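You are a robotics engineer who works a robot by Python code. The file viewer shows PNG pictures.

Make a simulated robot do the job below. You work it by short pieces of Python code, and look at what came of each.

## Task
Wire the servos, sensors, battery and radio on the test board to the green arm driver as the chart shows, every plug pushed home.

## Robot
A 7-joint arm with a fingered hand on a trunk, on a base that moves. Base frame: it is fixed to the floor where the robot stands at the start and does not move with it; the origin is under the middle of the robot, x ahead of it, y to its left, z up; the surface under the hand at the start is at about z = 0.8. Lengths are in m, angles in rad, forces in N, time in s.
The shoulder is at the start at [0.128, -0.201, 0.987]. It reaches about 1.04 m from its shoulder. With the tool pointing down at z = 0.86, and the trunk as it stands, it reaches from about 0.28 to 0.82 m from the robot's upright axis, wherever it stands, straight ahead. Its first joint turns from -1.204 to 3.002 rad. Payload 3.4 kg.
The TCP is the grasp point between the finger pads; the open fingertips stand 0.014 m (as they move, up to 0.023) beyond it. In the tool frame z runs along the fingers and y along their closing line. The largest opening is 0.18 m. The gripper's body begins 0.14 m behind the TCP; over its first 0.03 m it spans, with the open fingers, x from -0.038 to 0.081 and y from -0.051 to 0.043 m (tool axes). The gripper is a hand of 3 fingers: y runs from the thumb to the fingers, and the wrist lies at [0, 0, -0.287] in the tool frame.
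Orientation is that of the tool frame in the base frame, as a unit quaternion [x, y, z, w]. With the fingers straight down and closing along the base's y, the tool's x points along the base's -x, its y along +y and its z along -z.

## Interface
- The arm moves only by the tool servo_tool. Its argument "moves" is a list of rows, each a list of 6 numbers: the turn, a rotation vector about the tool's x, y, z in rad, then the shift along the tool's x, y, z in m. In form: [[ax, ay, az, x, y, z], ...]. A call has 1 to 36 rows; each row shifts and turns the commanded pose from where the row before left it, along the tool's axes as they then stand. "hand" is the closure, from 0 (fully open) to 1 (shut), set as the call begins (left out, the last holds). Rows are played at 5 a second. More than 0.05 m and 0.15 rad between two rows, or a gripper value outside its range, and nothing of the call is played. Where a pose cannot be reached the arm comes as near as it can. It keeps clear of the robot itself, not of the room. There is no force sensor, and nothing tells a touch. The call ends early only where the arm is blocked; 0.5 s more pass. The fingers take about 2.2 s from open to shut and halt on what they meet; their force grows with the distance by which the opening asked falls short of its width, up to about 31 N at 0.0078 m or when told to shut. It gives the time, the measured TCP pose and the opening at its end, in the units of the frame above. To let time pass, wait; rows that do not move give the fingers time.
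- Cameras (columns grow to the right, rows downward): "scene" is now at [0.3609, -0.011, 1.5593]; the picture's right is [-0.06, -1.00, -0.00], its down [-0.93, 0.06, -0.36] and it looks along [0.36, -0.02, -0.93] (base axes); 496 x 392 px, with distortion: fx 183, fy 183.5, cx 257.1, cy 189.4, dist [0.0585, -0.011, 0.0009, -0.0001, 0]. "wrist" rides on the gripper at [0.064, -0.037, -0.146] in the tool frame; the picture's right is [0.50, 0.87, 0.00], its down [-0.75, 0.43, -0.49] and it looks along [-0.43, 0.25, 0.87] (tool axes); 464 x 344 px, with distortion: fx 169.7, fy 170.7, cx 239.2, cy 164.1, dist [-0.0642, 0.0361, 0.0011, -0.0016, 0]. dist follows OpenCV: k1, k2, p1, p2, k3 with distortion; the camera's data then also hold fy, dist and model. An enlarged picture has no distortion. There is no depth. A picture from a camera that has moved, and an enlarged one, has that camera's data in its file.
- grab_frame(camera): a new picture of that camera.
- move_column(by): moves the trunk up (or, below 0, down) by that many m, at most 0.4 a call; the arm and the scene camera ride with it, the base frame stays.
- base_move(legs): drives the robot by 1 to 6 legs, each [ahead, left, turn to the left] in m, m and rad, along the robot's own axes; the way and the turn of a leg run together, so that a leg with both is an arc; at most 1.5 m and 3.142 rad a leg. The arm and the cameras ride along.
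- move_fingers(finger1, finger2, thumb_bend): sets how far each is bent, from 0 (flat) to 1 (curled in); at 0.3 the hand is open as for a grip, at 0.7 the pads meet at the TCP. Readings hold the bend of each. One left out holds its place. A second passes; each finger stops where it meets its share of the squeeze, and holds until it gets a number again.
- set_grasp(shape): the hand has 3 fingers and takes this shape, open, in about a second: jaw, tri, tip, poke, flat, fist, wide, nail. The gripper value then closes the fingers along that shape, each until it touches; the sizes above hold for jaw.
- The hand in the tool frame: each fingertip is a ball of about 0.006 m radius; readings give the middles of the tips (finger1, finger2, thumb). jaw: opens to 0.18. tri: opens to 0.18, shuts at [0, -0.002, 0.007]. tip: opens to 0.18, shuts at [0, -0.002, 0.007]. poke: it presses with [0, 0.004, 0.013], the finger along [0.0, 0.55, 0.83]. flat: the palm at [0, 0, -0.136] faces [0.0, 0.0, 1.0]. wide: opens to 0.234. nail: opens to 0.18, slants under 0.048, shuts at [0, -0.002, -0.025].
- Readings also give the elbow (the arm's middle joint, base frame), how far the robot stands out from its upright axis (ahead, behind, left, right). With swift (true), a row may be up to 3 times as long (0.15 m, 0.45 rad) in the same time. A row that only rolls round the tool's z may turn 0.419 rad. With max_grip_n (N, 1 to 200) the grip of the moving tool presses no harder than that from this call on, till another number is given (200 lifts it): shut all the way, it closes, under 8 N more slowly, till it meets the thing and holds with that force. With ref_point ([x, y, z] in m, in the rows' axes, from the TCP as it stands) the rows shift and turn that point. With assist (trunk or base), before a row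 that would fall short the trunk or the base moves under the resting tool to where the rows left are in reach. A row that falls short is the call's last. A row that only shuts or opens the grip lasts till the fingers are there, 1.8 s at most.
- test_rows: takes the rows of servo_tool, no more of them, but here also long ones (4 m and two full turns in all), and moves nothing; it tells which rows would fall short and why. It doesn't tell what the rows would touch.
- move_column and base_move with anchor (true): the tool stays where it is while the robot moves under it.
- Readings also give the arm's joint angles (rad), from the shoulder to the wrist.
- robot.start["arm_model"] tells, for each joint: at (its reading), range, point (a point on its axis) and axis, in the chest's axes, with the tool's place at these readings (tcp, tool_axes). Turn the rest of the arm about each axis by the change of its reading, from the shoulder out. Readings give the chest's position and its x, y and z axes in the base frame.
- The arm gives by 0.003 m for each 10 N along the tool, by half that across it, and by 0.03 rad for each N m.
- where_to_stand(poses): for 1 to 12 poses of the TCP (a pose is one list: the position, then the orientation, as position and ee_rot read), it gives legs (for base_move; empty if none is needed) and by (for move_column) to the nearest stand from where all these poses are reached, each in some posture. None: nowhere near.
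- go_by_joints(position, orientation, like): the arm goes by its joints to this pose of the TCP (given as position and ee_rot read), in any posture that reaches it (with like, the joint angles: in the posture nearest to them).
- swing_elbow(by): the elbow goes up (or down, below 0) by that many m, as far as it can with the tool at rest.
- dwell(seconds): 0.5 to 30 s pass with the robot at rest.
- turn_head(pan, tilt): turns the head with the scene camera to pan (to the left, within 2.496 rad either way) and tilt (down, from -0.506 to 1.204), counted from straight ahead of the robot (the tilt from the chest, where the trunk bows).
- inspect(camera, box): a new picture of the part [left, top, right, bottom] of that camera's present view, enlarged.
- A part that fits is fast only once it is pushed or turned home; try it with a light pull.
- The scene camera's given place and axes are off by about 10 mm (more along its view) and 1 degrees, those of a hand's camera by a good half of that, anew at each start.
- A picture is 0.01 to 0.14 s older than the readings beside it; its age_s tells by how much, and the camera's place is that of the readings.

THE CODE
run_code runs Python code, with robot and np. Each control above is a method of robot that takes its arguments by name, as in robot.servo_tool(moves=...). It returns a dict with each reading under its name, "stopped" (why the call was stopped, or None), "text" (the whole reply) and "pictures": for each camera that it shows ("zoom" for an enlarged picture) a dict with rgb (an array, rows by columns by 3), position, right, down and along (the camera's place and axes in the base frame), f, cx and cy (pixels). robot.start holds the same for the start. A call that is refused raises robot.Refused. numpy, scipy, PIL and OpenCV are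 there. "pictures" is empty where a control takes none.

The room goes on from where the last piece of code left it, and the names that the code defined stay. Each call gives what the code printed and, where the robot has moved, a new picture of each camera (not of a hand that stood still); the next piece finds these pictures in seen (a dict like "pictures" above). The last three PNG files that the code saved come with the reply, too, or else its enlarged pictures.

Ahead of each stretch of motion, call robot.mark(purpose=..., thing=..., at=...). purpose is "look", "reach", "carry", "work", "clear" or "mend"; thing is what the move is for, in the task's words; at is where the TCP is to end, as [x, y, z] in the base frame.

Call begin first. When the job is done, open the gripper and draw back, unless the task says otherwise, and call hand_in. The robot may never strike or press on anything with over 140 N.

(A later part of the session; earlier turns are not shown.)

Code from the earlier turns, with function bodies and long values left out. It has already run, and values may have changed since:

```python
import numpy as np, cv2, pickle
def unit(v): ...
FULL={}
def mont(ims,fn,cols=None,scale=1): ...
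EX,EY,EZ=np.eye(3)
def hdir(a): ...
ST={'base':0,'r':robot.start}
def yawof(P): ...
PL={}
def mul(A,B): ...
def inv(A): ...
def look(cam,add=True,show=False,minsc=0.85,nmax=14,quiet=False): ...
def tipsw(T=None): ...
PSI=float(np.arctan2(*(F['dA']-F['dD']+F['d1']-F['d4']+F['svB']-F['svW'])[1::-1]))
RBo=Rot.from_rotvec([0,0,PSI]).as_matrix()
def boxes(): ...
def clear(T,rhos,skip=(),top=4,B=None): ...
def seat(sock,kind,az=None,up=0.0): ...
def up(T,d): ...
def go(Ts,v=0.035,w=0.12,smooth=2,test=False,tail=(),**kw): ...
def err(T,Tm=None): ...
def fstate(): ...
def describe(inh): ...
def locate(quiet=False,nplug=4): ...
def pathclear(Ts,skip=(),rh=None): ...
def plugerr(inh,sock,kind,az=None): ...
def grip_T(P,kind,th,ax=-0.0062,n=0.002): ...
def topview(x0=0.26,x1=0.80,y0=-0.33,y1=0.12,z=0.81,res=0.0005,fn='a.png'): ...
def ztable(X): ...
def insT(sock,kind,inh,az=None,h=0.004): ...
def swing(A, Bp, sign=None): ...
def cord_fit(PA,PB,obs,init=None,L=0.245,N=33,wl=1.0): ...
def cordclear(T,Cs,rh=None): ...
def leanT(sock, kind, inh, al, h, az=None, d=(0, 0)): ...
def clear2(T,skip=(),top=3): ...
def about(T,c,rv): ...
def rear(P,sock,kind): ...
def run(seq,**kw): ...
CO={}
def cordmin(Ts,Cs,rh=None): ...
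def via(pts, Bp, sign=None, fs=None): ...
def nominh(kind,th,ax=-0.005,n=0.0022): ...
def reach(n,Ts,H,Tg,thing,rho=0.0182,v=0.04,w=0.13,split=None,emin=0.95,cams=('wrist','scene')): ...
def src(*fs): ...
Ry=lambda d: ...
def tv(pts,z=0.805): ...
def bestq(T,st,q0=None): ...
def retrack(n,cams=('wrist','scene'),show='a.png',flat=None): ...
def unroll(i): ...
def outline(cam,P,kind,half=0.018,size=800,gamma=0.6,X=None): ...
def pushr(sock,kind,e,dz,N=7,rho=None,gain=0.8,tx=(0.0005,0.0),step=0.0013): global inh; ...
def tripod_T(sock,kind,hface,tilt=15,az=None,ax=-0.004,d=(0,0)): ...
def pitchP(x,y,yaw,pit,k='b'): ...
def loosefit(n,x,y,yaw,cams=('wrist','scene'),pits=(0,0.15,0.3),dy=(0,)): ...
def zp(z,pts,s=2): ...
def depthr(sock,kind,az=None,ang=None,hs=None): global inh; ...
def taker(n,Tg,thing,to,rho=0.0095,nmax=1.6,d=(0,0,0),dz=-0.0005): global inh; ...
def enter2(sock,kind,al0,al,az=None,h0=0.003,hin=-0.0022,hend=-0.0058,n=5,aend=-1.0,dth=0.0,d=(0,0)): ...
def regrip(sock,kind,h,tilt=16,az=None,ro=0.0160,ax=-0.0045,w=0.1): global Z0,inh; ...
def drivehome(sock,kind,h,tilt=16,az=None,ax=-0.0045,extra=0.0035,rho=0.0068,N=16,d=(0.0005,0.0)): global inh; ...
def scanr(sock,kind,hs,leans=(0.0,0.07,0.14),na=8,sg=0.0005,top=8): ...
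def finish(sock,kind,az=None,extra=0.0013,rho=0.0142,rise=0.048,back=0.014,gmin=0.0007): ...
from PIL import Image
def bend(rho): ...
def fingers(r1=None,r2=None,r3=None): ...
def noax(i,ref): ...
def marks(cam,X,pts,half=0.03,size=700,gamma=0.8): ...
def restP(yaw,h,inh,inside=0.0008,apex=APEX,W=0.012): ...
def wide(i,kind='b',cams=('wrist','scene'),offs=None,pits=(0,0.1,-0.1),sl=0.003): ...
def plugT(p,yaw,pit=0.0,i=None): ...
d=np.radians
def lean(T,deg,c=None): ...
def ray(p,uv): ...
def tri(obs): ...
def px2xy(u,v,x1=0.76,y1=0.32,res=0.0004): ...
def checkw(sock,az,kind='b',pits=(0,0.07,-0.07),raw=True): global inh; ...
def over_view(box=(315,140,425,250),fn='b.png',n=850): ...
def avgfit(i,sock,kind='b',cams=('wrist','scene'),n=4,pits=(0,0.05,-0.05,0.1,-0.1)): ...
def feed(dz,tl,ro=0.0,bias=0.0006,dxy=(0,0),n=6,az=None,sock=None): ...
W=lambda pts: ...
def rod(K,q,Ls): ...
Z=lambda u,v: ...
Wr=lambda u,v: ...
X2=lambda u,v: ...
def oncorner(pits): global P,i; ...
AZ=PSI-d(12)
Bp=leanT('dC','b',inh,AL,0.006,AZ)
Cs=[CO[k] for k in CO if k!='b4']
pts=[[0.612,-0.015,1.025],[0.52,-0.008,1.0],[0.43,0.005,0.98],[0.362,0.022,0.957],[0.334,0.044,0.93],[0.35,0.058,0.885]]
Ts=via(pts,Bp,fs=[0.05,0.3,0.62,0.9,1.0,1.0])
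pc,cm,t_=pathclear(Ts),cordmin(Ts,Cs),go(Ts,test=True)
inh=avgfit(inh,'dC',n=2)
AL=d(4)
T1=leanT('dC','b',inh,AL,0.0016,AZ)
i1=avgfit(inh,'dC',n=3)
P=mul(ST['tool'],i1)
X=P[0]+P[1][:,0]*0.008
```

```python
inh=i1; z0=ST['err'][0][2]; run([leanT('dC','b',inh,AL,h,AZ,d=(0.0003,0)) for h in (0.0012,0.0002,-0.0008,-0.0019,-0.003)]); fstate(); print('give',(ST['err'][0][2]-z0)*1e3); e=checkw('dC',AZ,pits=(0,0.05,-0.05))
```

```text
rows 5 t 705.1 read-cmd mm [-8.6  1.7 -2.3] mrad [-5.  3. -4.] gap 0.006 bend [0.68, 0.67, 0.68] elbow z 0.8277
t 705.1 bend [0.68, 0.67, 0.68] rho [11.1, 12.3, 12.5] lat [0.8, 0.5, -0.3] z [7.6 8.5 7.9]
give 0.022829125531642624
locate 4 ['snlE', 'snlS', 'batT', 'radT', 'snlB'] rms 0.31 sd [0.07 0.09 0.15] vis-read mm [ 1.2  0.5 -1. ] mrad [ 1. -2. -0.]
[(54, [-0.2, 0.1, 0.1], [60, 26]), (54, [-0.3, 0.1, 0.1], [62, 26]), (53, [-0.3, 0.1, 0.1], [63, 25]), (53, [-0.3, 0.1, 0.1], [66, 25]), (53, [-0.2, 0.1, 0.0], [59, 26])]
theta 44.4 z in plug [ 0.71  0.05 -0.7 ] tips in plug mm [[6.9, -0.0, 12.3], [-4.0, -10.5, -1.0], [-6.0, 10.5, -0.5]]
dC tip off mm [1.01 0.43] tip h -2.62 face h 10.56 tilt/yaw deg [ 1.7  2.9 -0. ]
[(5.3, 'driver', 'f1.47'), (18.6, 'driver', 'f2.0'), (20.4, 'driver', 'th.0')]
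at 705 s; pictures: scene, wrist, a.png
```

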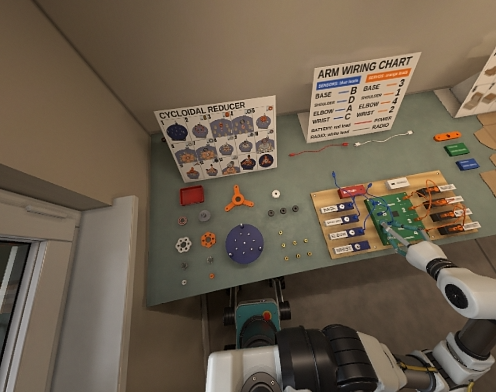

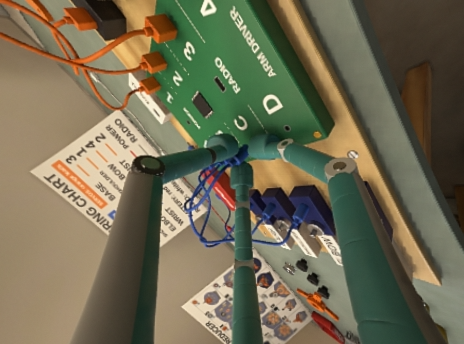

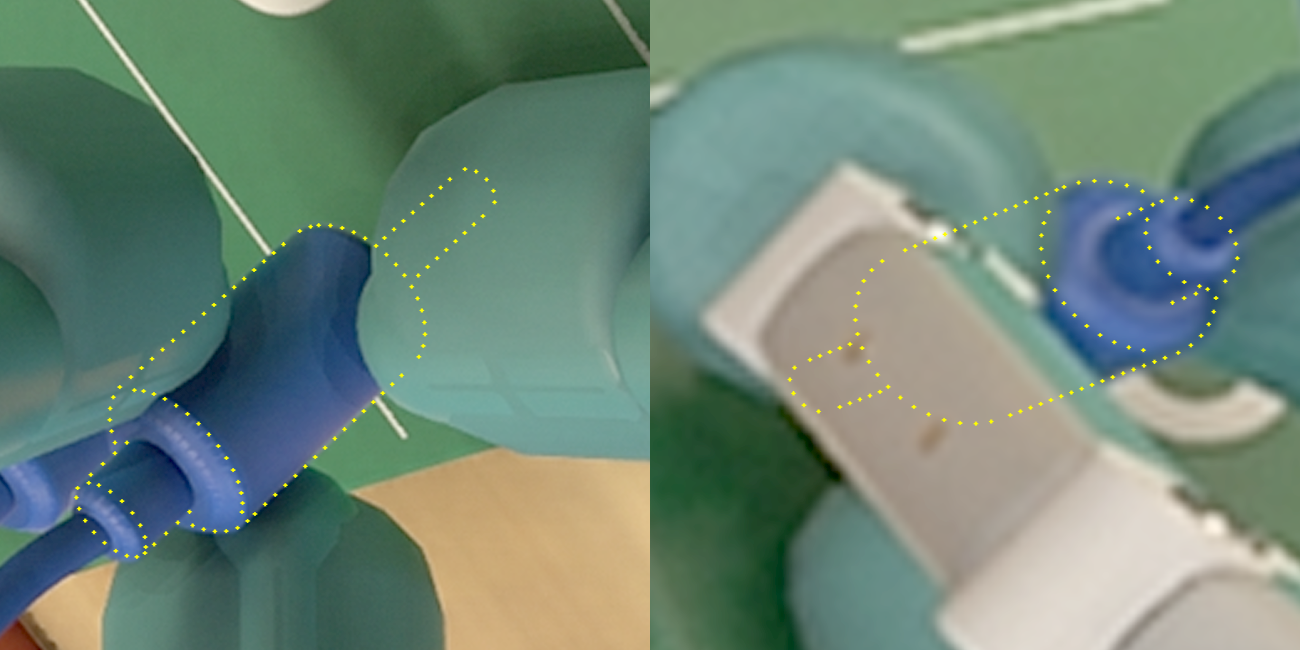

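```python
Z0=ST['err'][0][2]; P=mul(ST['tool'],inh); e=rear(P,'dC','b'); u2=RBo.T@hdir(AZ)
seq=feed(0.0040,d(9),0.0,bias=0.0,dxy=(-e[0]*0.75,-e[1]*0.75),n=6); print(clear2(seq[-1])); run(seq); fstate(); print('give',(ST['err'][0][2]-Z0)*1e3)
inh=unroll(mul(inv(ST['tool']),seat('dC','b',AZ,0.0072))); Ps,h,e=depthr('dC','b')
```

```text
rear off mm [ 2.7  -0.58] gap if upright 10.65
[(5.8, 'driver', 'f1.47'), (14.7, 'driver', 'f2.0'), (16.4, 'driver', 'th.0')]
rows 6 t 706.9 read-cmd mm [-7.1  1.6 -1.5] mrad [-7.  1. -3.] gap 0.0061 bend [0.68, 0.67, 0.68] elbow z 0.8666
t 706.9 bend [0.68, 0.67, 0.68] rho [11.1, 12.6, 13.8] lat [0.8, 1.8, -0.1] z [7.6 7.8 8.1]
give 0.8078333606592603
locate 4 ['snlE', 'snlS', 'batT', 'radT', 'snlB'] rms 0.3 sd [0.07 0.1  0.16] vis-read mm [-0.5  0.6 -1. ] mrad [-0. -0.  0.]
dC face h 9.19 expected 8.0 tilt [ 0.8 -1.6] [65, 18] [(54, np.float64(9.2)), (54, np.float64(9.4)), (53, np.float64(9.3)), (52, np.float64(9.2)), (52, np.float64(9.2)), (50, np.float64(9.2))]
rear off mm [ 0.5  -0.62] gap if upright 9.19
theta 33.4 z in plug [ 0.83  0.07 -0.55] tips in plug mm [[6.0, -0.6, 14.7], [-3.4, -10.6, -1.3], [-4.5, 11.3, -0.7]]
[(6.6, 'driver', 'f1.47'), (16.1, 'driver', 'f2.0'), (17.5, 'driver', 'th.0')]
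at 707 s; pictures: scene, wrist, a.png
```

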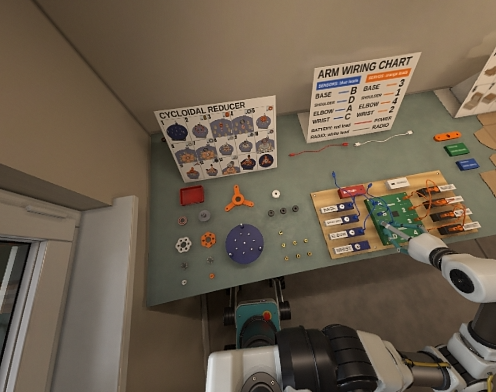

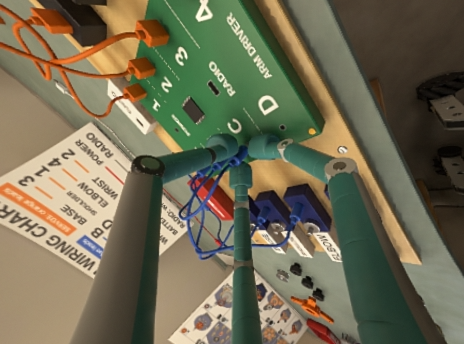

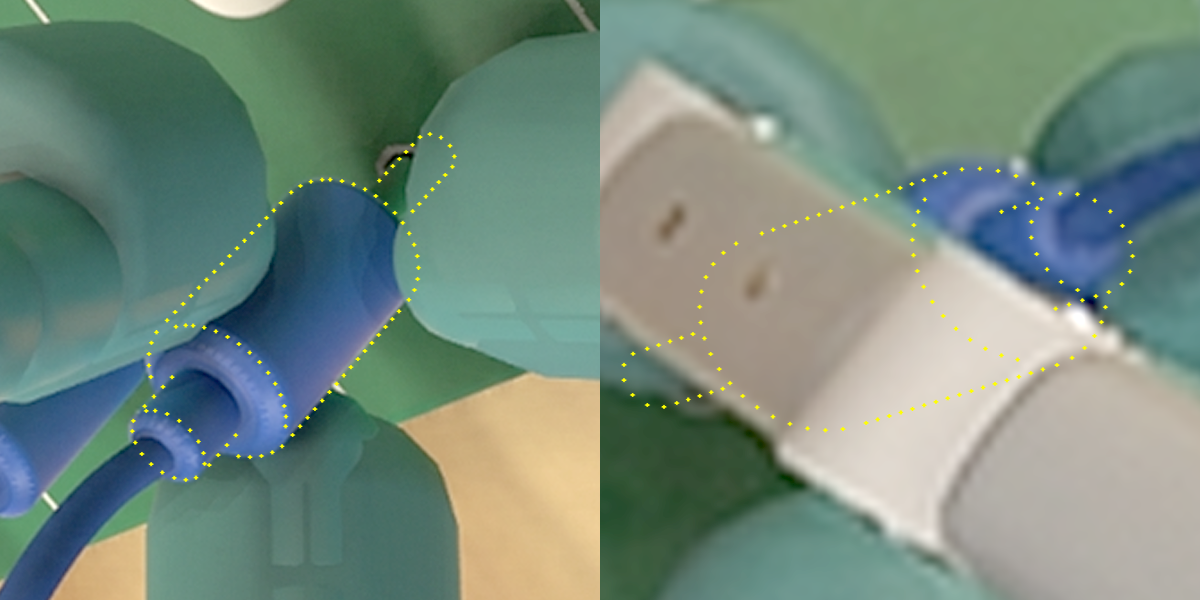

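```python
CO4=CO.pop('b4'); out=regrip('dC','b',h,az=AZ,ax=-0.005)
if out: Ps,h,e=out
```

```text
[(14.0, 'driver', 'f1.0'), (22.2, 'in_dB', 'f2.47')] [(2.3, 'driver', 'f1.0'), (19.1, 'in_dB', 'f2.47')] 24.6 every row is in reach
rows 7 t 708.8 read-cmd mm [-8.2  1.4 -2.4] mrad [-1.  4. -4.] gap 0.0198 bend [0.65, 0.65, 0.66] elbow z 0.933
t 708.8 bend [0.65, 0.65, 0.66] rho [16.9, 16.9, 16.3] lat [-1.4, 1.1, 0.5] z [8.1 7.3 6.4]
locate 5 ['snlE', 'radT'] rms 0.28 sd [0.13 0.16 0.21] vis-read mm [-0.   0.7 -0.9] mrad [-1. -3.  1.]
dC face h 8.97 expected 8.4 tilt [ 3.6 -1.5] [131, 61] [(149, np.float64(9.0)), (148, np.float64(9.0)), (147, np.float64(9.0)), (145, np.float64(8.9)), (143, np.float64(8.8)), (108, np.float64(8.4))]
rear off mm [ 1.8 -0.9] gap if upright 9.0
theta 19.9 z in plug [ 0.94  0.01 -0.34] tips in plug mm [[2.4, 1.1, 17.6], [-7.1, -14.5, -6.8], [-7.6, 14.0, -4.9]]
[(11.9, 'driver', 'f1.0'), (19.7, 'driver', 'f2.0'), (20.3, 'driver', 'th.0')]
at 709 s; pictures: scene, wrist, a.png
```

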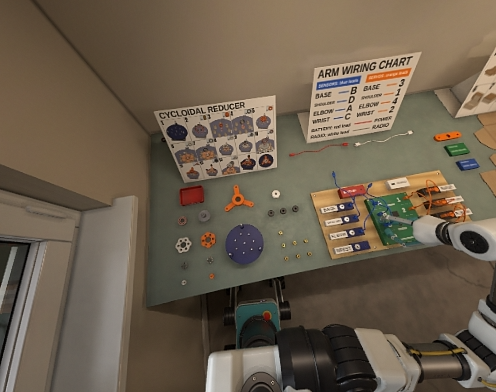

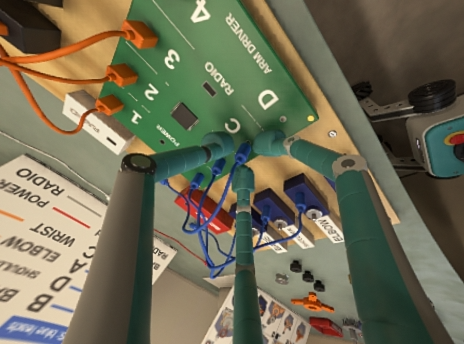

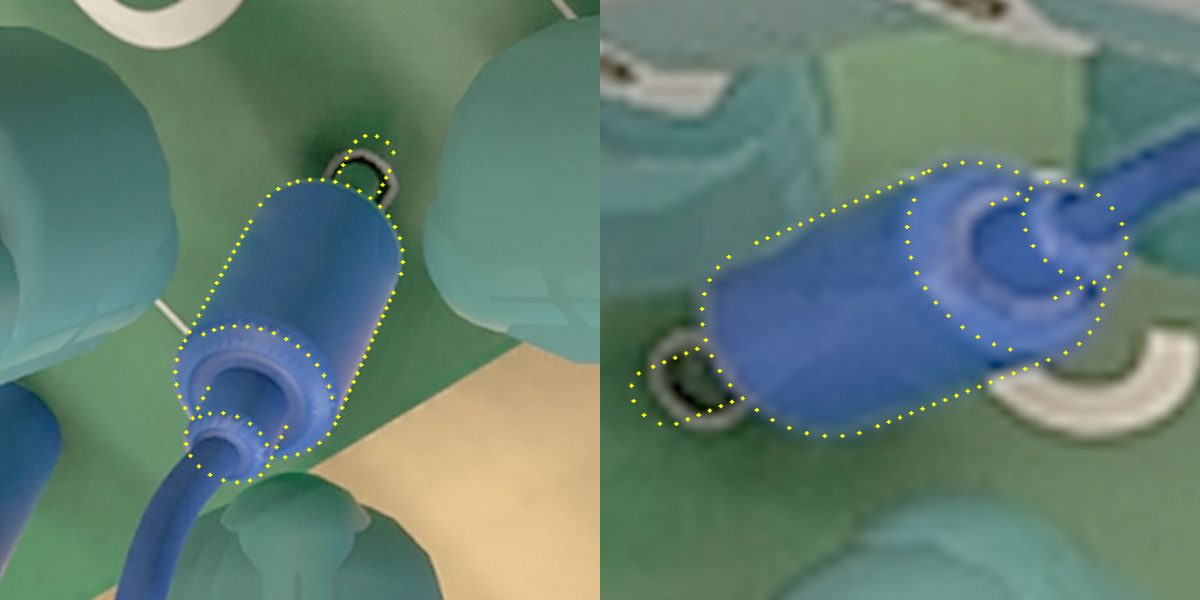

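```python
Ps,h,e=drivehome('dC','b',h,az=AZ,ax=-0.0045,d=(0.0008,0.0))
```

```text
rows 1 t 709.5 read-cmd mm [-8.5  1.6 -0.7] mrad [-6.  5. -7.] gap 0.003 bend [0.68, 0.67, 0.69] elbow z 0.9371
t 709.5 bend [0.68, 0.67, 0.69] rho [10.3, 12.0, 10.5] lat [0.8, -0.7, -0.3] z [8.2 9.  8.2]
rows 10 t 711.9 read-cmd mm [-9.4  3.2  0.5] mrad [-4.  5. -5.] gap 0.0095 bend [0.69, 0.69, 0.68] elbow z 0.9317
t 711.9 bend [0.69, 0.69, 0.68] rho [9.7, 10.2, 8.6] lat [0.3, 0.5, -0.0] z [6.2 6.8 6.6]
arm gives 2.9
locate 5 ['snlE', 'radT'] rms 0.45 sd [0.12 0.15 0.2 ] vis-read mm [ 0.4 -0.6 -1. ] mrad [-1. -1. -2.]
dC face h 0.12 expected -1.6 tilt [0.3 1.4] [45, 31] [(45, np.float64(0.1)), (44, np.float64(0.4)), (42, np.float64(-0.1)), (30, np.float64(1.9))]
rear off mm [0.37 0.74] gap if upright 0.13
theta 15.8 z in plug [ 0.96 -0.02 -0.27] tips in plug mm [[-0.9, -0.2, 9.8], [-4.7, -8.4, -5.0], [-4.2, 7.7, -3.8]]
[(5.2, 'driver', 'f1.0'), (8.7, 'driver', 'f2.0'), (8.7, 'driver', 'th.0')]
at 712 s; pictures: scene, wrist, a.png
```

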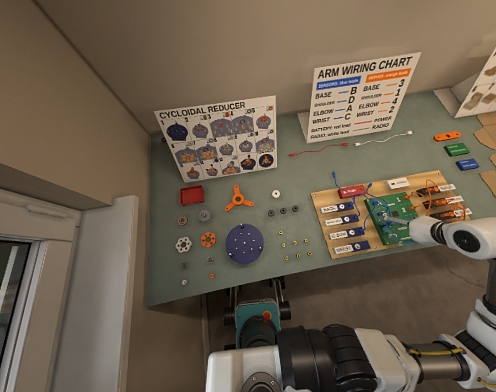

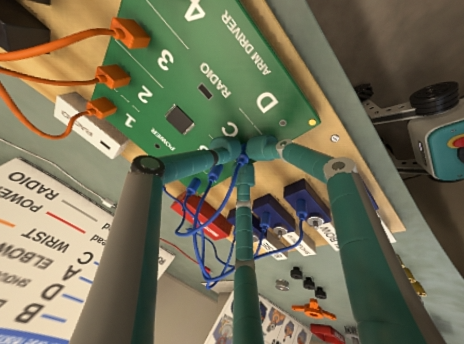

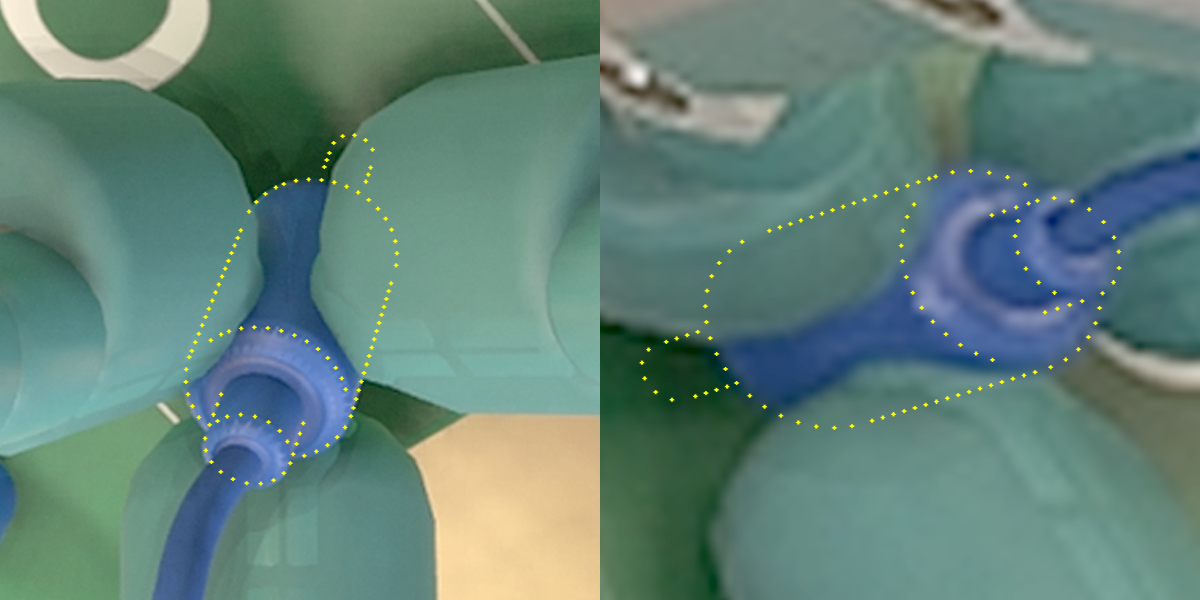

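```python
Ps,h,e=pushr('dC','b',e,0.0024,N=16,tx=(0.0002,0.0002),gain=0.6)
```

```text
rows 3 t 712.7 read-cmd mm [-9.7  0.8  0.9] mrad [-6.  5. -5.] gap 0.0095 bend [0.69, 0.69, 0.68] elbow z 0.9313
t 712.7 bend [0.69, 0.69, 0.68] rho [8.5, 8.8, 8.6] lat [-1.0, 0.1, -0.0] z [6.2 6.5 6.6]
arm gives 3.3
locate 5 ['snlE', 'radT', 'snlB'] rms 0.45 sd [0.1  0.11 0.17] vis-read mm [ 0.7  1.7 -0.2] mrad [ 1. -1. -1.]
dC face h -1.24 expected -1.1 tilt [0.2 0.6] [43, 32] [(43, np.float64(-1.2)), (41, np.float64(-0.9)), (40, np.float64(-1.0)), (15, np.float64(2.9))]
rear off mm [0.2  0.41] gap if upright -1.24
theta 15.9 z in plug [ 0.96 -0.01 -0.27] tips in plug mm [[-1.3, 1.2, 8.5], [-4.6, -7.3, -4.0], [-4.4, 7.7, -3.9]]
[(4.3, 'driver', 'f1.0'), (7.4, 'driver', 'th.0'), (7.5, 'driver', 'f2.0')]
at 713 s; pictures: scene, wrist, a.png
```

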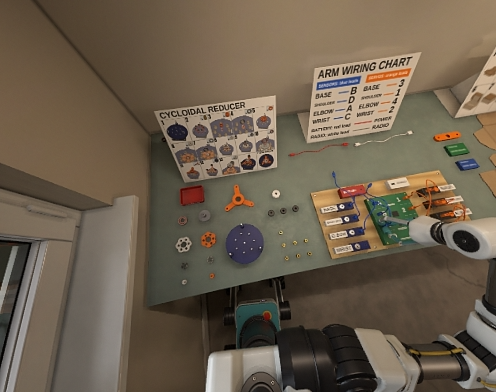

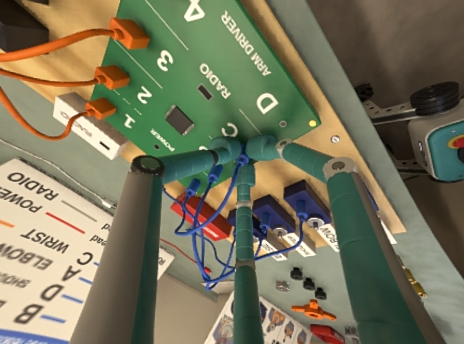

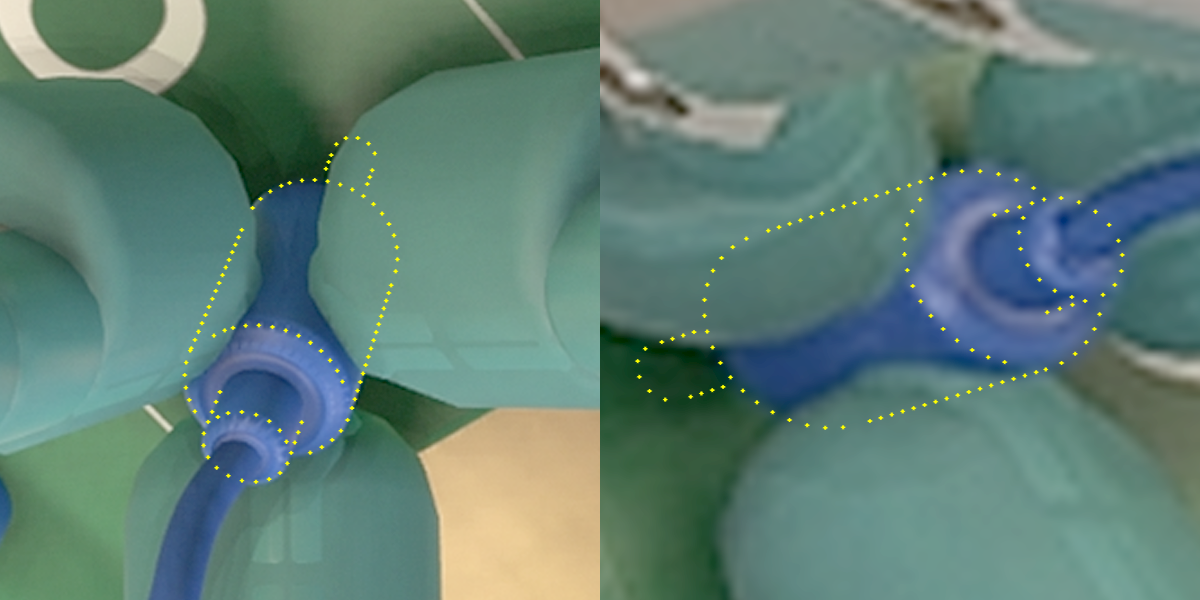

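```python
ok=finish('dC','b',az=AZ,back=0.018,rise=0.052)
im=topview(0.26,0.66,-0.14,0.26,z=0.815,res=0.0004,fn='b.png')
r2=robot.inspect(camera='wrist',box=[120,130,320,310]); Image.fromarray(r2['pictures']['zoom']['rgb']).resize((1000,900),Image.LANCZOS).save('c.png')
```

```text
rows 1 t 713.1 read-cmd mm [-9.8  0.8  2. ] mrad [-6.  3. -5.] gap 0.0095 bend [0.69, 0.69, 0.68] elbow z 0.9299
extra give 1.1
rows 4 t 714.5 read-cmd mm [-8.5  1.1 -2.7] mrad [-4.  7. -7.] gap 0.0099 bend [0.68, 0.68, 0.68] elbow z 0.9315
t 714.5 bend [0.68, 0.68, 0.68] rho [10.2, 10.0, 10.0] lat [-0.3, 0.2, 0.1] z [7.2 7.5 7.9]
rows 7 t 717.0 read-cmd mm [-7.9  1.7 -2. ] mrad [-6.  3. -5.] gap 0.0174 bend [0.66, 0.66, 0.66] elbow z 0.953
locate 5 ['snlE', 'snlS', 'radT', 'snlB'] rms 0.33 sd [0.16 0.16 0.24] vis-read mm [-0.5  1.1 -2.1] mrad [ 2. -1. -1.]
dC seated: face h mm -1.53 off [0.1  0.03] tilt/yaw [-0.2  0.7 -0.8] [131] scores [(106, np.float64(-1.5)), (89, np.float64(-1.9)), (79, np.float64(-1.8))]
dC seated: face h mm -1.13 off [-0.07 -0.07] tilt/yaw [-0.2  0.6  0.3] [130, 73] scores [(172, np.float64(-1.1)), (171, np.float64(-1.2)), (151, np.float64(-1.0))]
at 717 s; pictures: scene, wrist, a.png, b.png, c.png
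```

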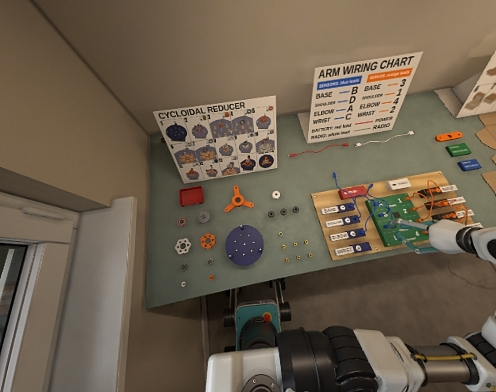

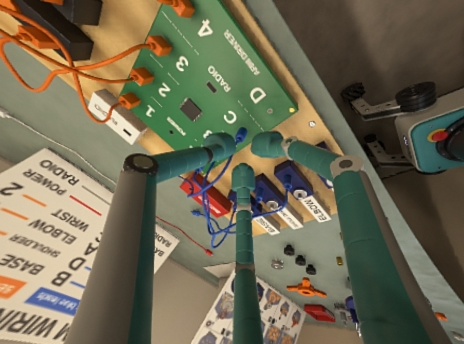

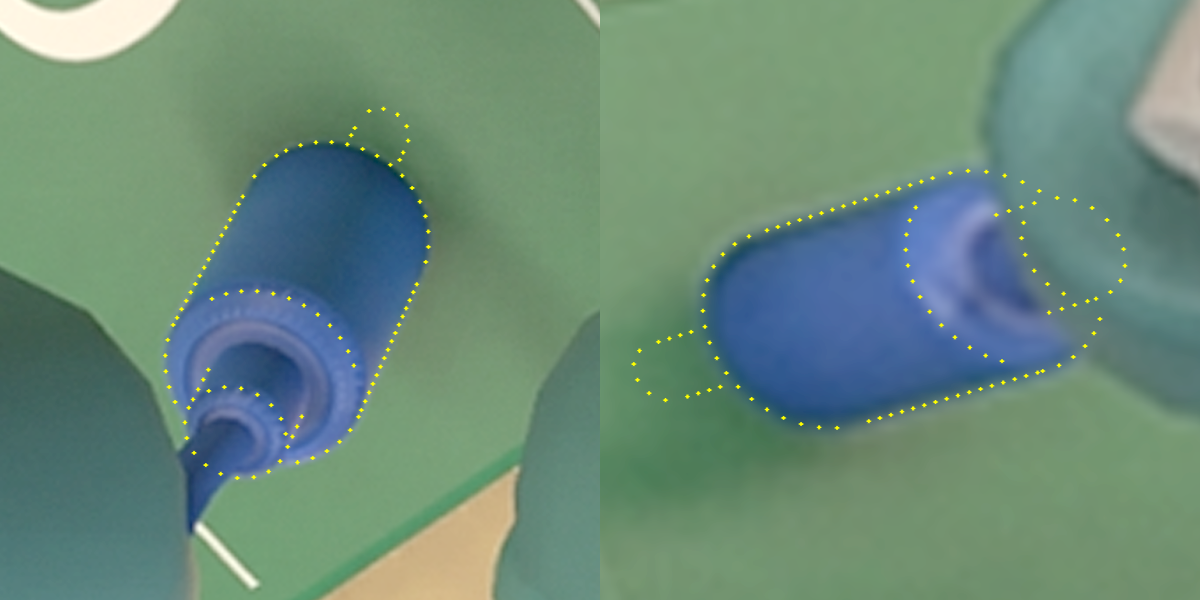

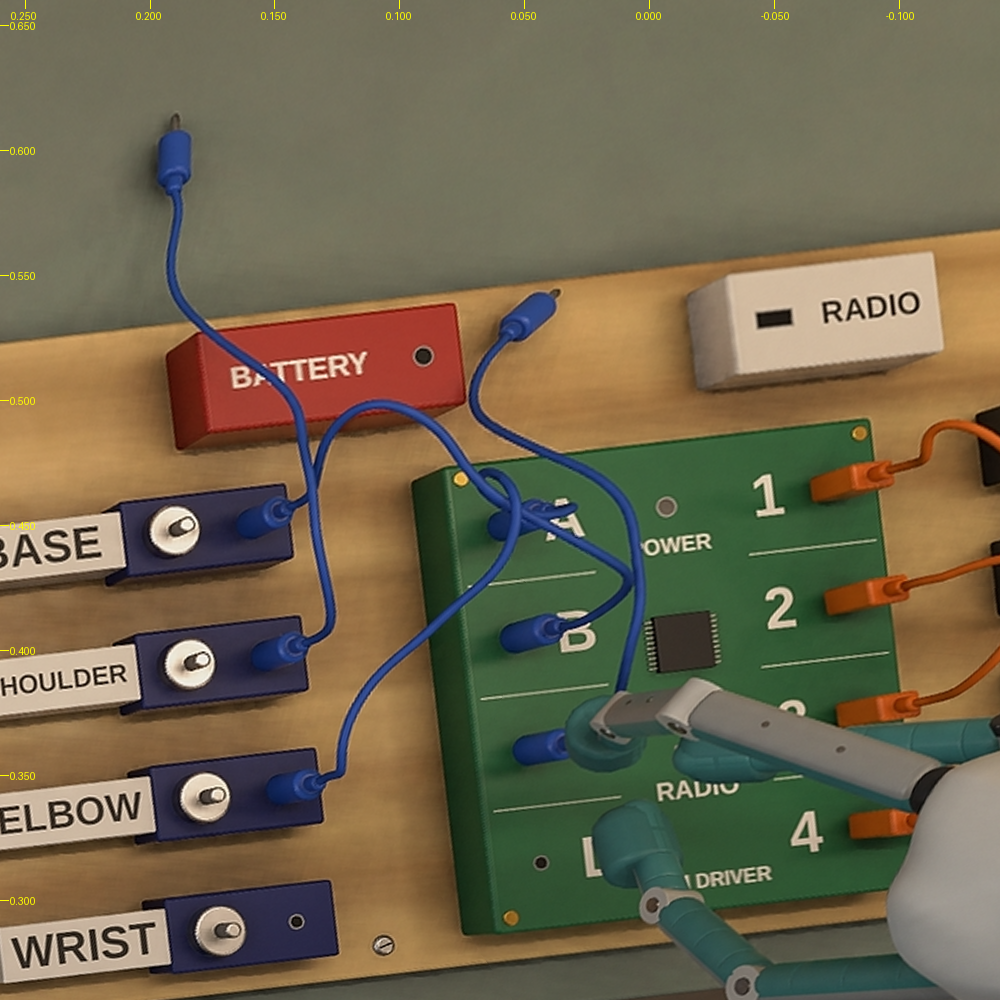

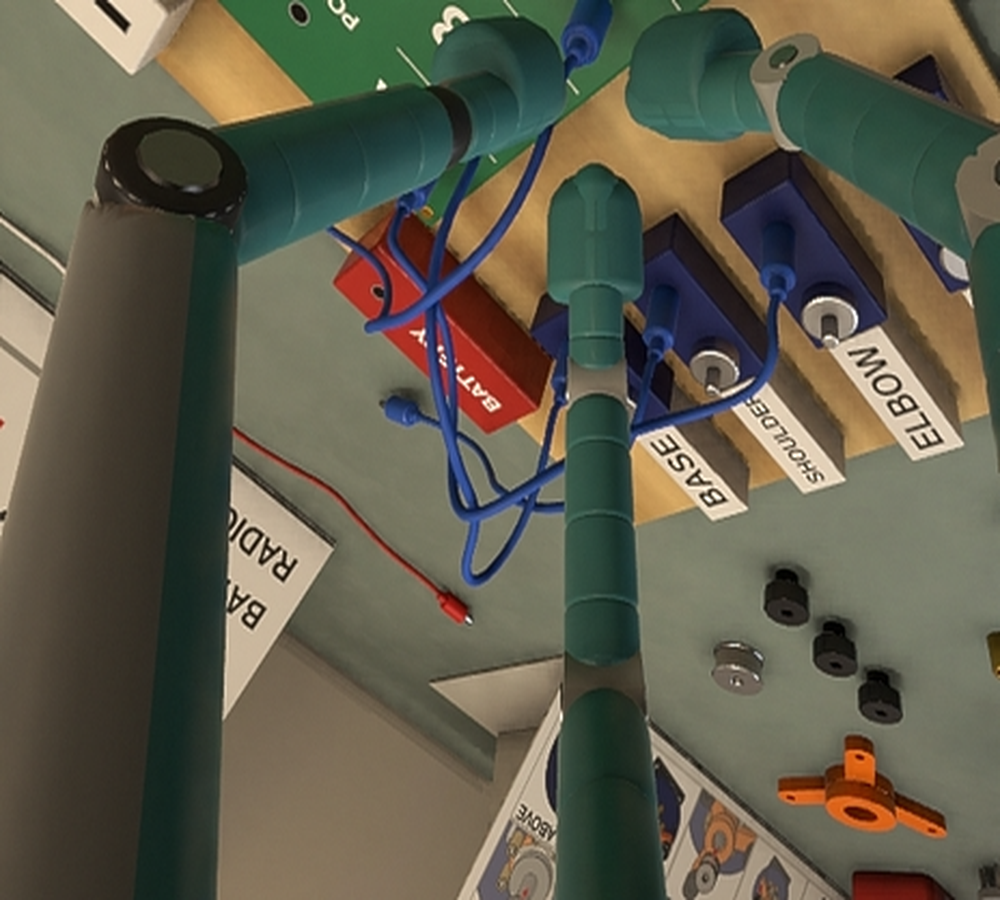

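```python
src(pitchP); zt0=ztable
def ztable(X):
    c,R,h=BOARD; q=np.abs((np.r_[X[0],X[1],c[2]]-c)@R)[:2]-h[:2]
    return 0.8100 if q.max()<0 else zt0(X)
BOARD=boxes()['board']; print(ztable([0.535,0.05]),ztable([0.6,0.05]))
P=loosefit('b4R',0.533,0.050,-0.85,cams=('scene',),pits=(0.15,0.3,0.45,0.6),dy=(0,0.2))
X3=lambda u,v:(0.66-v*0.0004,0.26-u*0.0004); W3=lambda pts:(FULL['wrist'],[(120+u/5,130+v/5) for u,v in pts])
CO['b4']=cord_fit(seat('dC','b'),P,[tv([X3(*p) for p in [(622,690),(635,630),(640,570),(628,510),(590,475),(530,445),(485,420),(473,395),(485,355)]],0.815),W3([(545,140),(510,215),(460,275),(410,312),(372,328),(388,300),(372,260),(335,232)])],init=[[0.375,0.06,0.89],[0.43,0.06,0.905],[0.48,0.08,0.86]]); print(CO['b4'][::4].round(3).tolist())
CO['b1']=cord_fit(seat('snB','b'),seat('dB','b'),[tv([X3(*p) for p in [(305,497),(320,460),(340,420),(380,405),(430,425),(470,480),(530,520),(590,555),(628,578),(610,605),(575,625)]],0.815),W3([(465,170),(440,240),(432,300),(445,370),(455,450),(472,520),(470,575),(500,555),(530,500),(550,430)])],init=[[0.458,0.171,0.913],[0.427,0.127,0.931],[0.407,0.076,0.917]])
CO['b3']=cord_fit(seat('dA','b'),seat('snE','b'),[tv([X3(*p) for p in [(575,508),(530,510),(490,490),(487,472),(510,485),(517,520),(490,575),(430,630),(370,690),(342,750),(335,775)]],0.815),W3([(395,235),(420,290),(432,360),(445,450),(465,515),(510,497),(560,470),(640,430),(720,408),(768,365),(778,310)])],init=[[0.441,0.113,0.891],[0.413,0.123,0.927],[0.375,0.152,0.897]])
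for k in ('b1','b3'): print(k,CO[k][::4].round(3).tolist())
```

```text
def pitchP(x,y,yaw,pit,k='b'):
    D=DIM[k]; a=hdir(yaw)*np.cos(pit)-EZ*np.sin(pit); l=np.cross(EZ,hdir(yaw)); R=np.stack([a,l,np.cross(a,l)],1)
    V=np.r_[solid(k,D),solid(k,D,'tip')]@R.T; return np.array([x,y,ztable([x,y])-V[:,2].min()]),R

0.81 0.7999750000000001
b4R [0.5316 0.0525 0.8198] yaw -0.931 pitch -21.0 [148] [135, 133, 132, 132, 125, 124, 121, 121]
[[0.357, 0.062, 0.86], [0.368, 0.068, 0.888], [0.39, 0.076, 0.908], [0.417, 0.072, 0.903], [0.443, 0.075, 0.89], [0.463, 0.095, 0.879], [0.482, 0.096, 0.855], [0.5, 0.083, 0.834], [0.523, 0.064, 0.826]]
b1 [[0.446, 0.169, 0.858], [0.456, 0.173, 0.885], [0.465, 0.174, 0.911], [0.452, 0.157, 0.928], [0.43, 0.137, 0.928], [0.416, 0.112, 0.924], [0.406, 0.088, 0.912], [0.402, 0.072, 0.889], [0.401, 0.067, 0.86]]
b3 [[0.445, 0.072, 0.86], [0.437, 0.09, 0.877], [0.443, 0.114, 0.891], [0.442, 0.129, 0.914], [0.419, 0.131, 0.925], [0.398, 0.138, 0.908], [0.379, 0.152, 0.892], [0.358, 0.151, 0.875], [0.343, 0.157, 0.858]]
at 717 s; pictures: a.png
```

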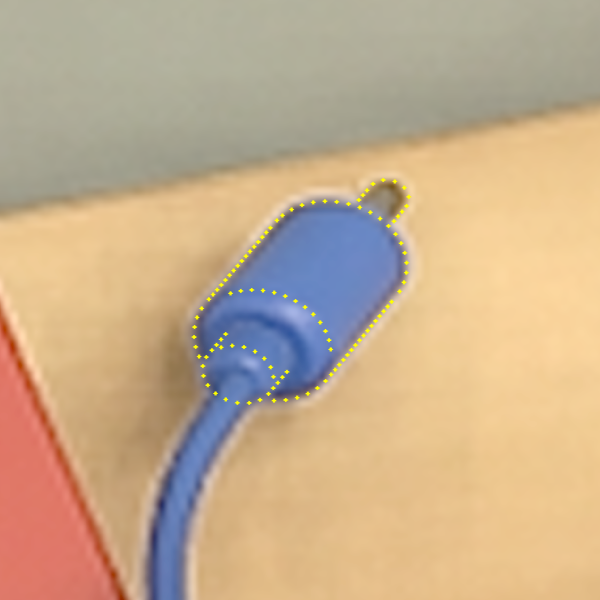

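```python
P=PL['b4R']; P=(P[0]+[0.0005,-0.0008,-0.0012],P[1]); PL['b4R']=P; Cs=list(CO.values()); Co=[CO[k] for k in CO if k!='b4']
for th in (42,48):
    for ph in (0,-10,10,20):
        Q=about(P,P[0],P[1][:,0]*d(ph)); T=grip_T(Q,'b',d(th),ax=-0.0052,n=-0.0028); print(th,ph,T[1][:,2].round(2),clear(T,[0.0165]*3,skip=('b4R',),top=2),cordclear(T,Co,[0.0165]*3)[:2],cordclear(T,[CO['b4']],[0.0165]*3)[:2])
```

```text
42 0 [ 0.27 -0.36 -0.89] [(-6.3, 'cab_dA', 'f2.30'), (-0.0, 'battery', 'th.11')] (np.float64(2.0), 'f2.30') (np.float64(-4.0), 'f2.34')
42 -10 [ 0.18 -0.44 -0.88] [(-0.9, 'board', 'th.0'), (-0.3, 'battery', 'th.11')] (np.float64(12.4), 'f2.30') (np.float64(1.1), 'f2.30')
42 10 [ 0.37 -0.3  -0.88] [(-11.8, 'cab_dA', 'f2.30'), (-0.9, 'board', 'f2.0')] (np.float64(-8.2), 'f2.30') (np.float64(-8.7), 'f2.35')
42 20 [ 0.46 -0.24 -0.85] [(-11.8, 'cab_dA', 'f2.29'), (-8.5, 'in_dA', 'f2.27')] (np.float64(-9.9), 'f2.33') (np.float64(-6.4), 'f2.37')
48 0 [ 0.21 -0.29 -0.93] [(-0.2, 'cab_dA', 'f2.30'), (1.5, 'board', 'f2.0')] (np.float64(9.9), 'f2.30') (np.float64(4.2), 'f2.33')
48 -10 [ 0.11 -0.37 -0.92] [(-0.8, 'board', 'th.0'), (1.5, 'battery', 'th.50')] (np.float64(20.3), 'f2.30') (np.float64(8.0), 'f2.30')
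48 10 [ 0.32 -0.21 -0.92] [(-5.5, 'cab_dA', 'f2.30'), (-0.8, 'board', 'f2.0')] (np.float64(0.2), 'f2.30') (np.float64(-0.5), 'f2.35')
48 20 [ 0.43 -0.15 -0.89] [(-7.4, 'cab_dA', 'f2.34'), (-4.2, 'in_dA', 'f2.26')] (np.float64(-5.4), 'f2.30') (np.float64(-5.1), 'f2.37')
at 717 s; pictures: none, as the robot has not moved
```

```python
def gT(P,th,ph=0,yo=0,ax=-0.0052,n=-0.0028,k='b'):
    Q=about(P,P[0],P[1][:,0]*d(ph)); T=grip_T(Q,k,d(th),ax=ax,n=n); return about(T,P[0]+P[1][:,0]*ax,EZ*d(yo))
for th in (46,50):
    for ph,yo in ((-4,-8),(-4,-14),(-8,-10),(0,-14)):
        T=gT(P,th,ph,yo); print(th,ph,yo,T[1][:,2].round(2),clear(T,[0.0162]*3,top=4),cordclear(T,Co,[0.0162]*3)[:2],cordclear(T,[CO['b4']],[0.0162]*3)[:2])
```

```text
46 -4 -8 [ 0.14 -0.37 -0.92] [(0.6, 'board', 'th.0'), (1.3, 'b4R', 'f1.0'), (4.1, 'cab_dA', 'f2.30'), (6.0, 'battery', 'th.11')] (np.float64(12.8), 'f2.30') (np.float64(-2.0), 'f2.30')
46 -4 -14 [ 0.1  -0.38 -0.92] [(0.6, 'board', 'th.0'), (1.2, 'b4R', 'f1.0'), (8.8, 'cab_dA', 'f2.30'), (9.7, 'battery', 'th.11')] (np.float64(15.8), 'f2.30') (np.float64(-4.9), 'f2.30')
46 -8 -10 [ 0.09 -0.4  -0.91] [(-0.3, 'board', 'th.0'), (1.3, 'b4R', 'f1.0'), (7.2, 'battery', 'th.11'), (9.6, 'cab_dA', 'f2.30')] (np.float64(18.3), 'f2.30') (np.float64(-0.5), 'f2.30')
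46 0 -14 [ 0.15 -0.36 -0.92] [(1.1, 'b4R', 'f1.0'), (1.5, 'board', 'f2.0'), (5.5, 'cab_dA', 'f2.30'), (9.9, 'battery', 'th.11')] (np.float64(11.9), 'f2.30') (np.float64(-6.7), 'f2.30')
50 -4 -8 [ 0.11 -0.31 -0.94] [(0.4, 'b4R', 'f1.0'), (0.7, 'board', 'th.0'), (7.4, 'battery', 'th.11'), (7.6, 'cab_dA', 'f2.30')] (np.float64(16.8), 'f2.30') (np.float64(2.4), 'f2.30')
50 -4 -14 [ 0.08 -0.32 -0.94] [(0.2, 'b4R', 'f1.0'), (0.7, 'board', 'th.0'), (10.4, 'cab_dA', 'f2.30'), (10.7, 'table', 'th.0')] (np.float64(19.2), 'f2.30') (np.float64(-0.0), 'f2.30')
50 -8 -10 [ 0.05 -0.34 -0.94] [(-0.2, 'board', 'th.0'), (0.4, 'b4R', 'f1.0'), (8.2, 'battery', 'th.50'), (9.8, 'table', 'th.0')] (np.float64(22.0), 'f2.30') (np.float64(4.7), 'f2.30')
50 0 -14 [ 0.13 -0.3  -0.95] [(0.1, 'b4R', 'f1.0'), (1.6, 'board', 'f2.0'), (6.1, 'cab_dA', 'f2.30'), (11.3, 'battery', 'th.11')] (np.float64(14.6), 'f2.30') (np.float64(-3.1), 'f2.30')
at 717 s; pictures: none, as the robot has not moved
```

```python
Tg=gT(P,47,-5,-9); H=(Tg[0]+unit(P[1][:,0]*[1,1,0])*0.004+EZ*0.016,Tg[1]); A=ST['tool']; f,an,ro=swing(A,H); print(np.degrees([an,ro]))
Ts=[(np.array([0.338,0.045,0.945]),Ry(8)@f(0.03)),(np.array([0.39,0.005,0.975]),Ry(14)@f(0.25)),(np.array([0.49,-0.005,0.94]),Ry(8)@f(0.75)),(H[0]+[0.012,-0.022,0.03],f(1.0)),H]
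print(pathclear(Ts,rh=[0.0162]*3),cordmin(Ts,Cs,[0.0162]*3),go(Ts+[Tg],test=True)[:200])
r=ST['r']; cur=tuple(r['robot x, y, heading']); ch=(np.array(r['chest position']),np.array(r['chest axes']).T); ig=nominh('b',d(35),ax=-0.0045,n=-0.0015)
for az in (-20,0,20,40):
    T=leanT('snW','b',ig,0,0.002,PSI+d(az)); T2=tripod_T('snW','b',0.0,17,PSI+d(az)); m=bestq(T,cur,r['joint angles']); m2=bestq(T2,cur,r['joint angles'])
    print(az,round(m[0],2),m[1].round(2),m[2].round(2),round(m2[0],2),m2[1].round(2),clear(T2,[0.011]*3,top=2),cordclear(T2,Co,[0.011]*3)[:2])
```

```text
[  21.2987 -128.9245]
(((4.2, 'b4R', 'th.0'), 41), 42) (9.7, 'f2.30', 32) every row is in reach
-20 -1.48 [-0.61  1.44  1.54  2.09 -1.35  2.01  1.73] [ 0.02 -0.01  0.98] 0.08 [-0.58  1.24  1.6   2.31 -1.48  1.93  1.69] [(5.0, 'sensorW', 'f1.0'), (11.3, 'shaftW', 'f2.48')] (np.float64(30.2), 'f2.47')
0 -1.48 [-0.62  1.43  1.55  2.09 -1.35  2.01  1.37] [ 0.02 -0.01  0.98] 0.11 [-0.57  1.19  1.59  2.25 -1.43  1.89  1.27] [(5.0, 'sensorW', 'f1.0'), (5.1, 'shaftW', 'f2.48')] (np.float64(37.1), 'f2.47')
20 -1.48 [-0.62  1.43  1.55  2.08 -1.35  2.01  1.02] [ 0.02 -0.01  0.98] 0.12 [-0.57  1.18  1.56  2.17 -1.37  1.88  0.87] [(3.0, 'shaftW', 'f2.48'), (5.0, 'sensorW', 'f1.0')] (np.float64(30.4), 'th.47')
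40 -1.49 [-0.62  1.43  1.54  2.07 -1.35  2.01  0.66] [ 0.02 -0.01  0.98] 0.11 [-0.57  1.2   1.51  2.09 -1.31  1.9   0.5 ] [(4.8, 'shaftW', 'f2.48'), (5.0, 'sensorW', 'f1.0')] (np.float64(23.3), 'th.50')
at 717 s; pictures: scene, wrist
```

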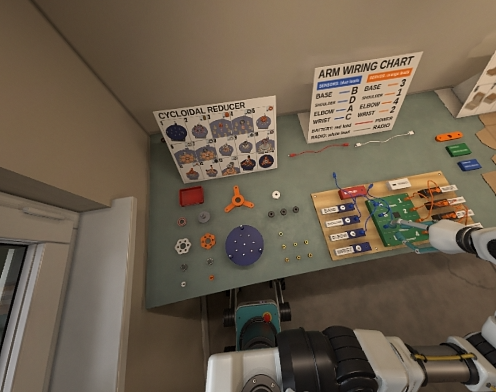

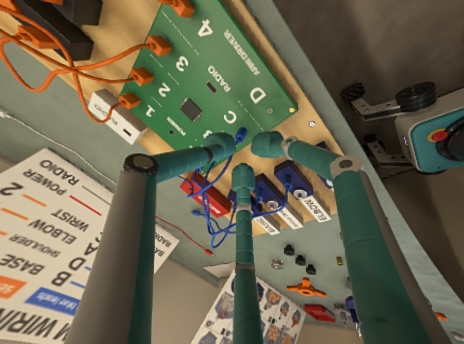

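```python
reach('b4R',Ts,H,Tg,'second plug of the blue WRIST lead',rho=0.0160,v=0.035); over_view((340,150,420,230))
```

```text
rows 22 t 721.9 read-cmd mm [-7.6  1.6 -2.7] mrad [-2.  1. -2.] gap 0.0211 bend [0.65, 0.65, 0.65] elbow z 1.0573
locate 4 ['radT', 'svlB'] rms 0.17 sd [0.12 0.15 0.26] vis-read mm [ 0.4  0.2 -1.1] mrad [ 2.  3. -3.]
tool-aim mm [ 1.21 -0.87  0.27] mrad [-2. 11. -2.]
t 721.9 bend [0.65, 0.65, 0.65] rho [16.8, 16.9, 16.7] lat [-0.0, 0.4, 0.1] z [7.2 6.7 6.4]
b4R moved [-0.9  1.8  2.6] yaw -0.937 pitch -21.0 roll -0.0 [140, 149] 229
tips in plug mm [[14.1, -1.9, 28.3], [-7.1, -14.1, 12.0], [-2.7, 14.5, 11.3]]
at 722 s; pictures: scene, wrist, a.png, b.png
```

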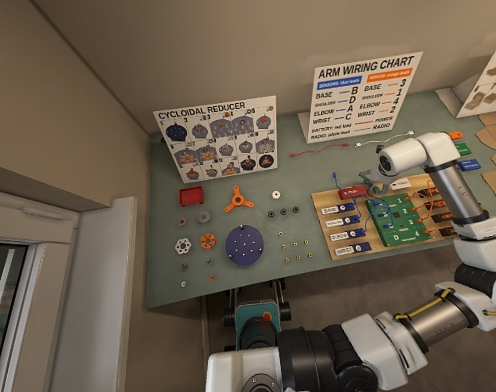

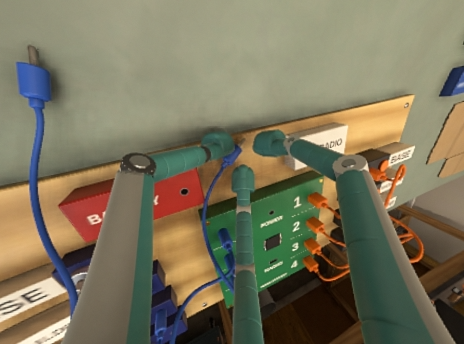

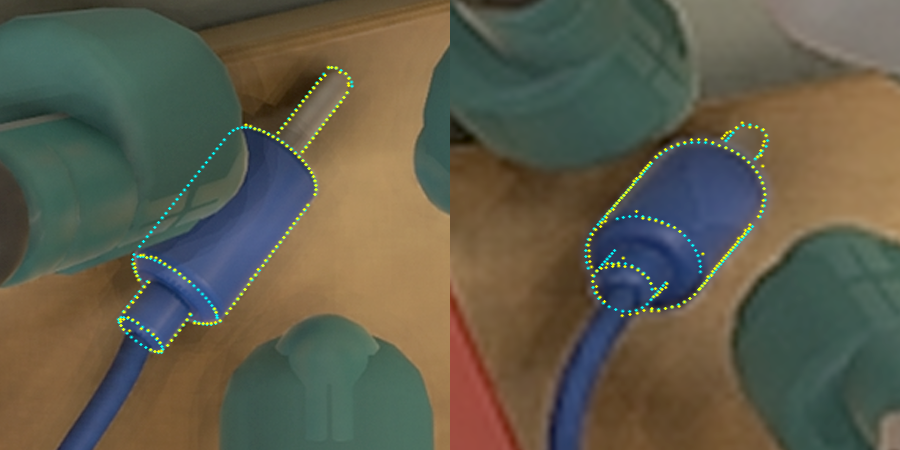

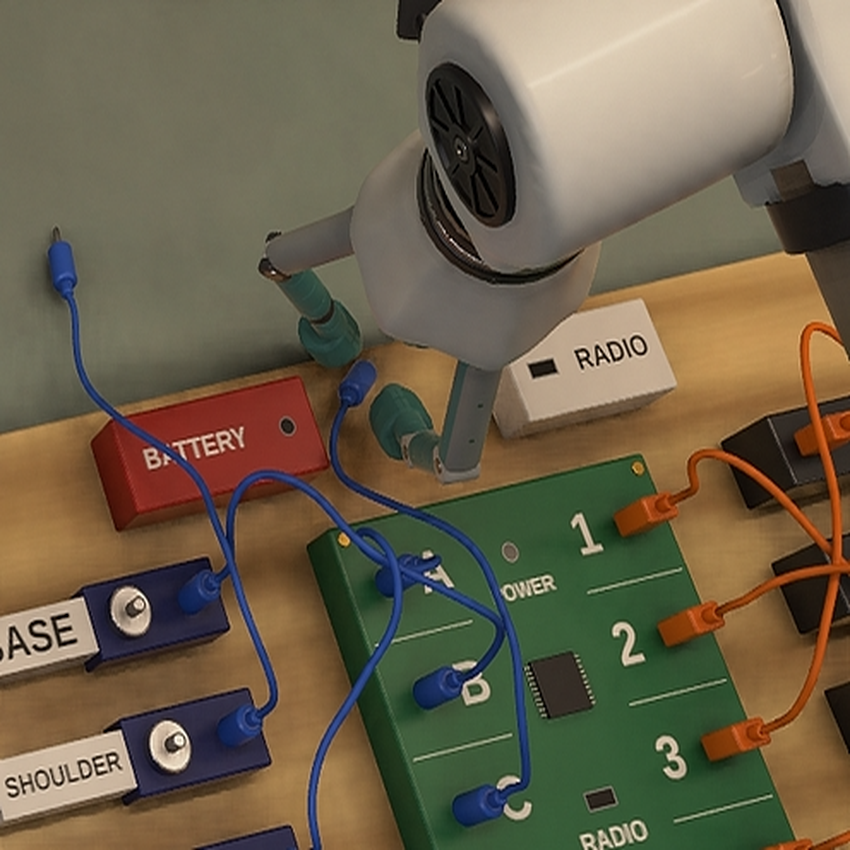

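```python
i=wide(mul(inv(ST['tool']),PL['b4R']),offs=[(0,0,0)],pits=(0,0.06,0.12,-0.06)); Q=mul(ST['tool'],i); l=unit(np.cross(EZ,Q[1][:,0])); P=(Q[0],np.stack([Q[1][:,0],l,np.cross(Q[1][:,0],l)],1)); PL['b4R']=P; print(P[0],np.degrees(np.arcsin(P[1][2,0])),yawof(P),'tip z',(P[0]+P[1][:,0]*0.0232)[2])
Tg=gT(P,44,-3,-7,ax=-0.0052,n=-0.0032); print(clear(Tg,[0.0166]*3),cordclear(Tg,Cs,[0.0166]*3))
go([(Tg[0]+EZ*0.006+unit(P[1][:,0]*[1,1,0])*0.001,Tg[1]),Tg],v=0.006,w=0.06,smooth=1); locate(); look('scene',add=False,quiet=True); err(Tg); fstate(); retrack('b4R'); print('tips over board',((tipsw()[:,2]-0.81)*1e3).round(1))
```

```text
[(192, [0.1, 0.0, -0.0], [104, 136]), (190, [0.1, 0.0, -0.0], [101, 136]), (190, [0.1, 0.0, -0.0], [101, 137]), (170, [0.1, 0.0, -0.0], [85, 139])]
[0.5312 0.0534 0.8212] -21.046304258597115 -0.9287295248359025 tip z 0.8128322919351243
[(1.5, 'cab_dA', 'f2.30'), (1.7, 'b4R', 'f1.0'), (2.8, 'board', 'th.0'), (3.8, 'battery', 'th.10')] (np.float64(-5.9), 'f2.30', np.float64(242.0))
rows 5 t 723.4 read-cmd mm [-8.1  0.4 -1.6] mrad [-3.  5. -3.] gap 0.0212 bend [0.65, 0.65, 0.65] elbow z 1.0465
locate 3 ['radT', 'svlB', 'svlS'] rms 0.4 sd [0.11 0.09 0.24] vis-read mm [ 0.8  0.8 -1.5] mrad [2. 0. 1.]
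tool-aim mm [-0.18 -0.73  0.72] mrad [-2.  1.  3.]
t 723.4 bend [0.65, 0.65, 0.65] rho [16.8, 16.9, 16.7] lat [-0.0, 0.4, 0.1] z [7.2 6.7 6.4]
b4R moved [-0.3 -0.5 -0.9] yaw -0.932 pitch -20.3 roll -0.0 [137, 7] 116
tips in plug mm [[11.1, -1.7, 15.0], [-8.8, -14.3, -2.6], [-5.6, 14.4, -2.5]]
tips over board [20.5 10.9  9.9]
at 723 s; pictures: scene, wrist, a.png
```

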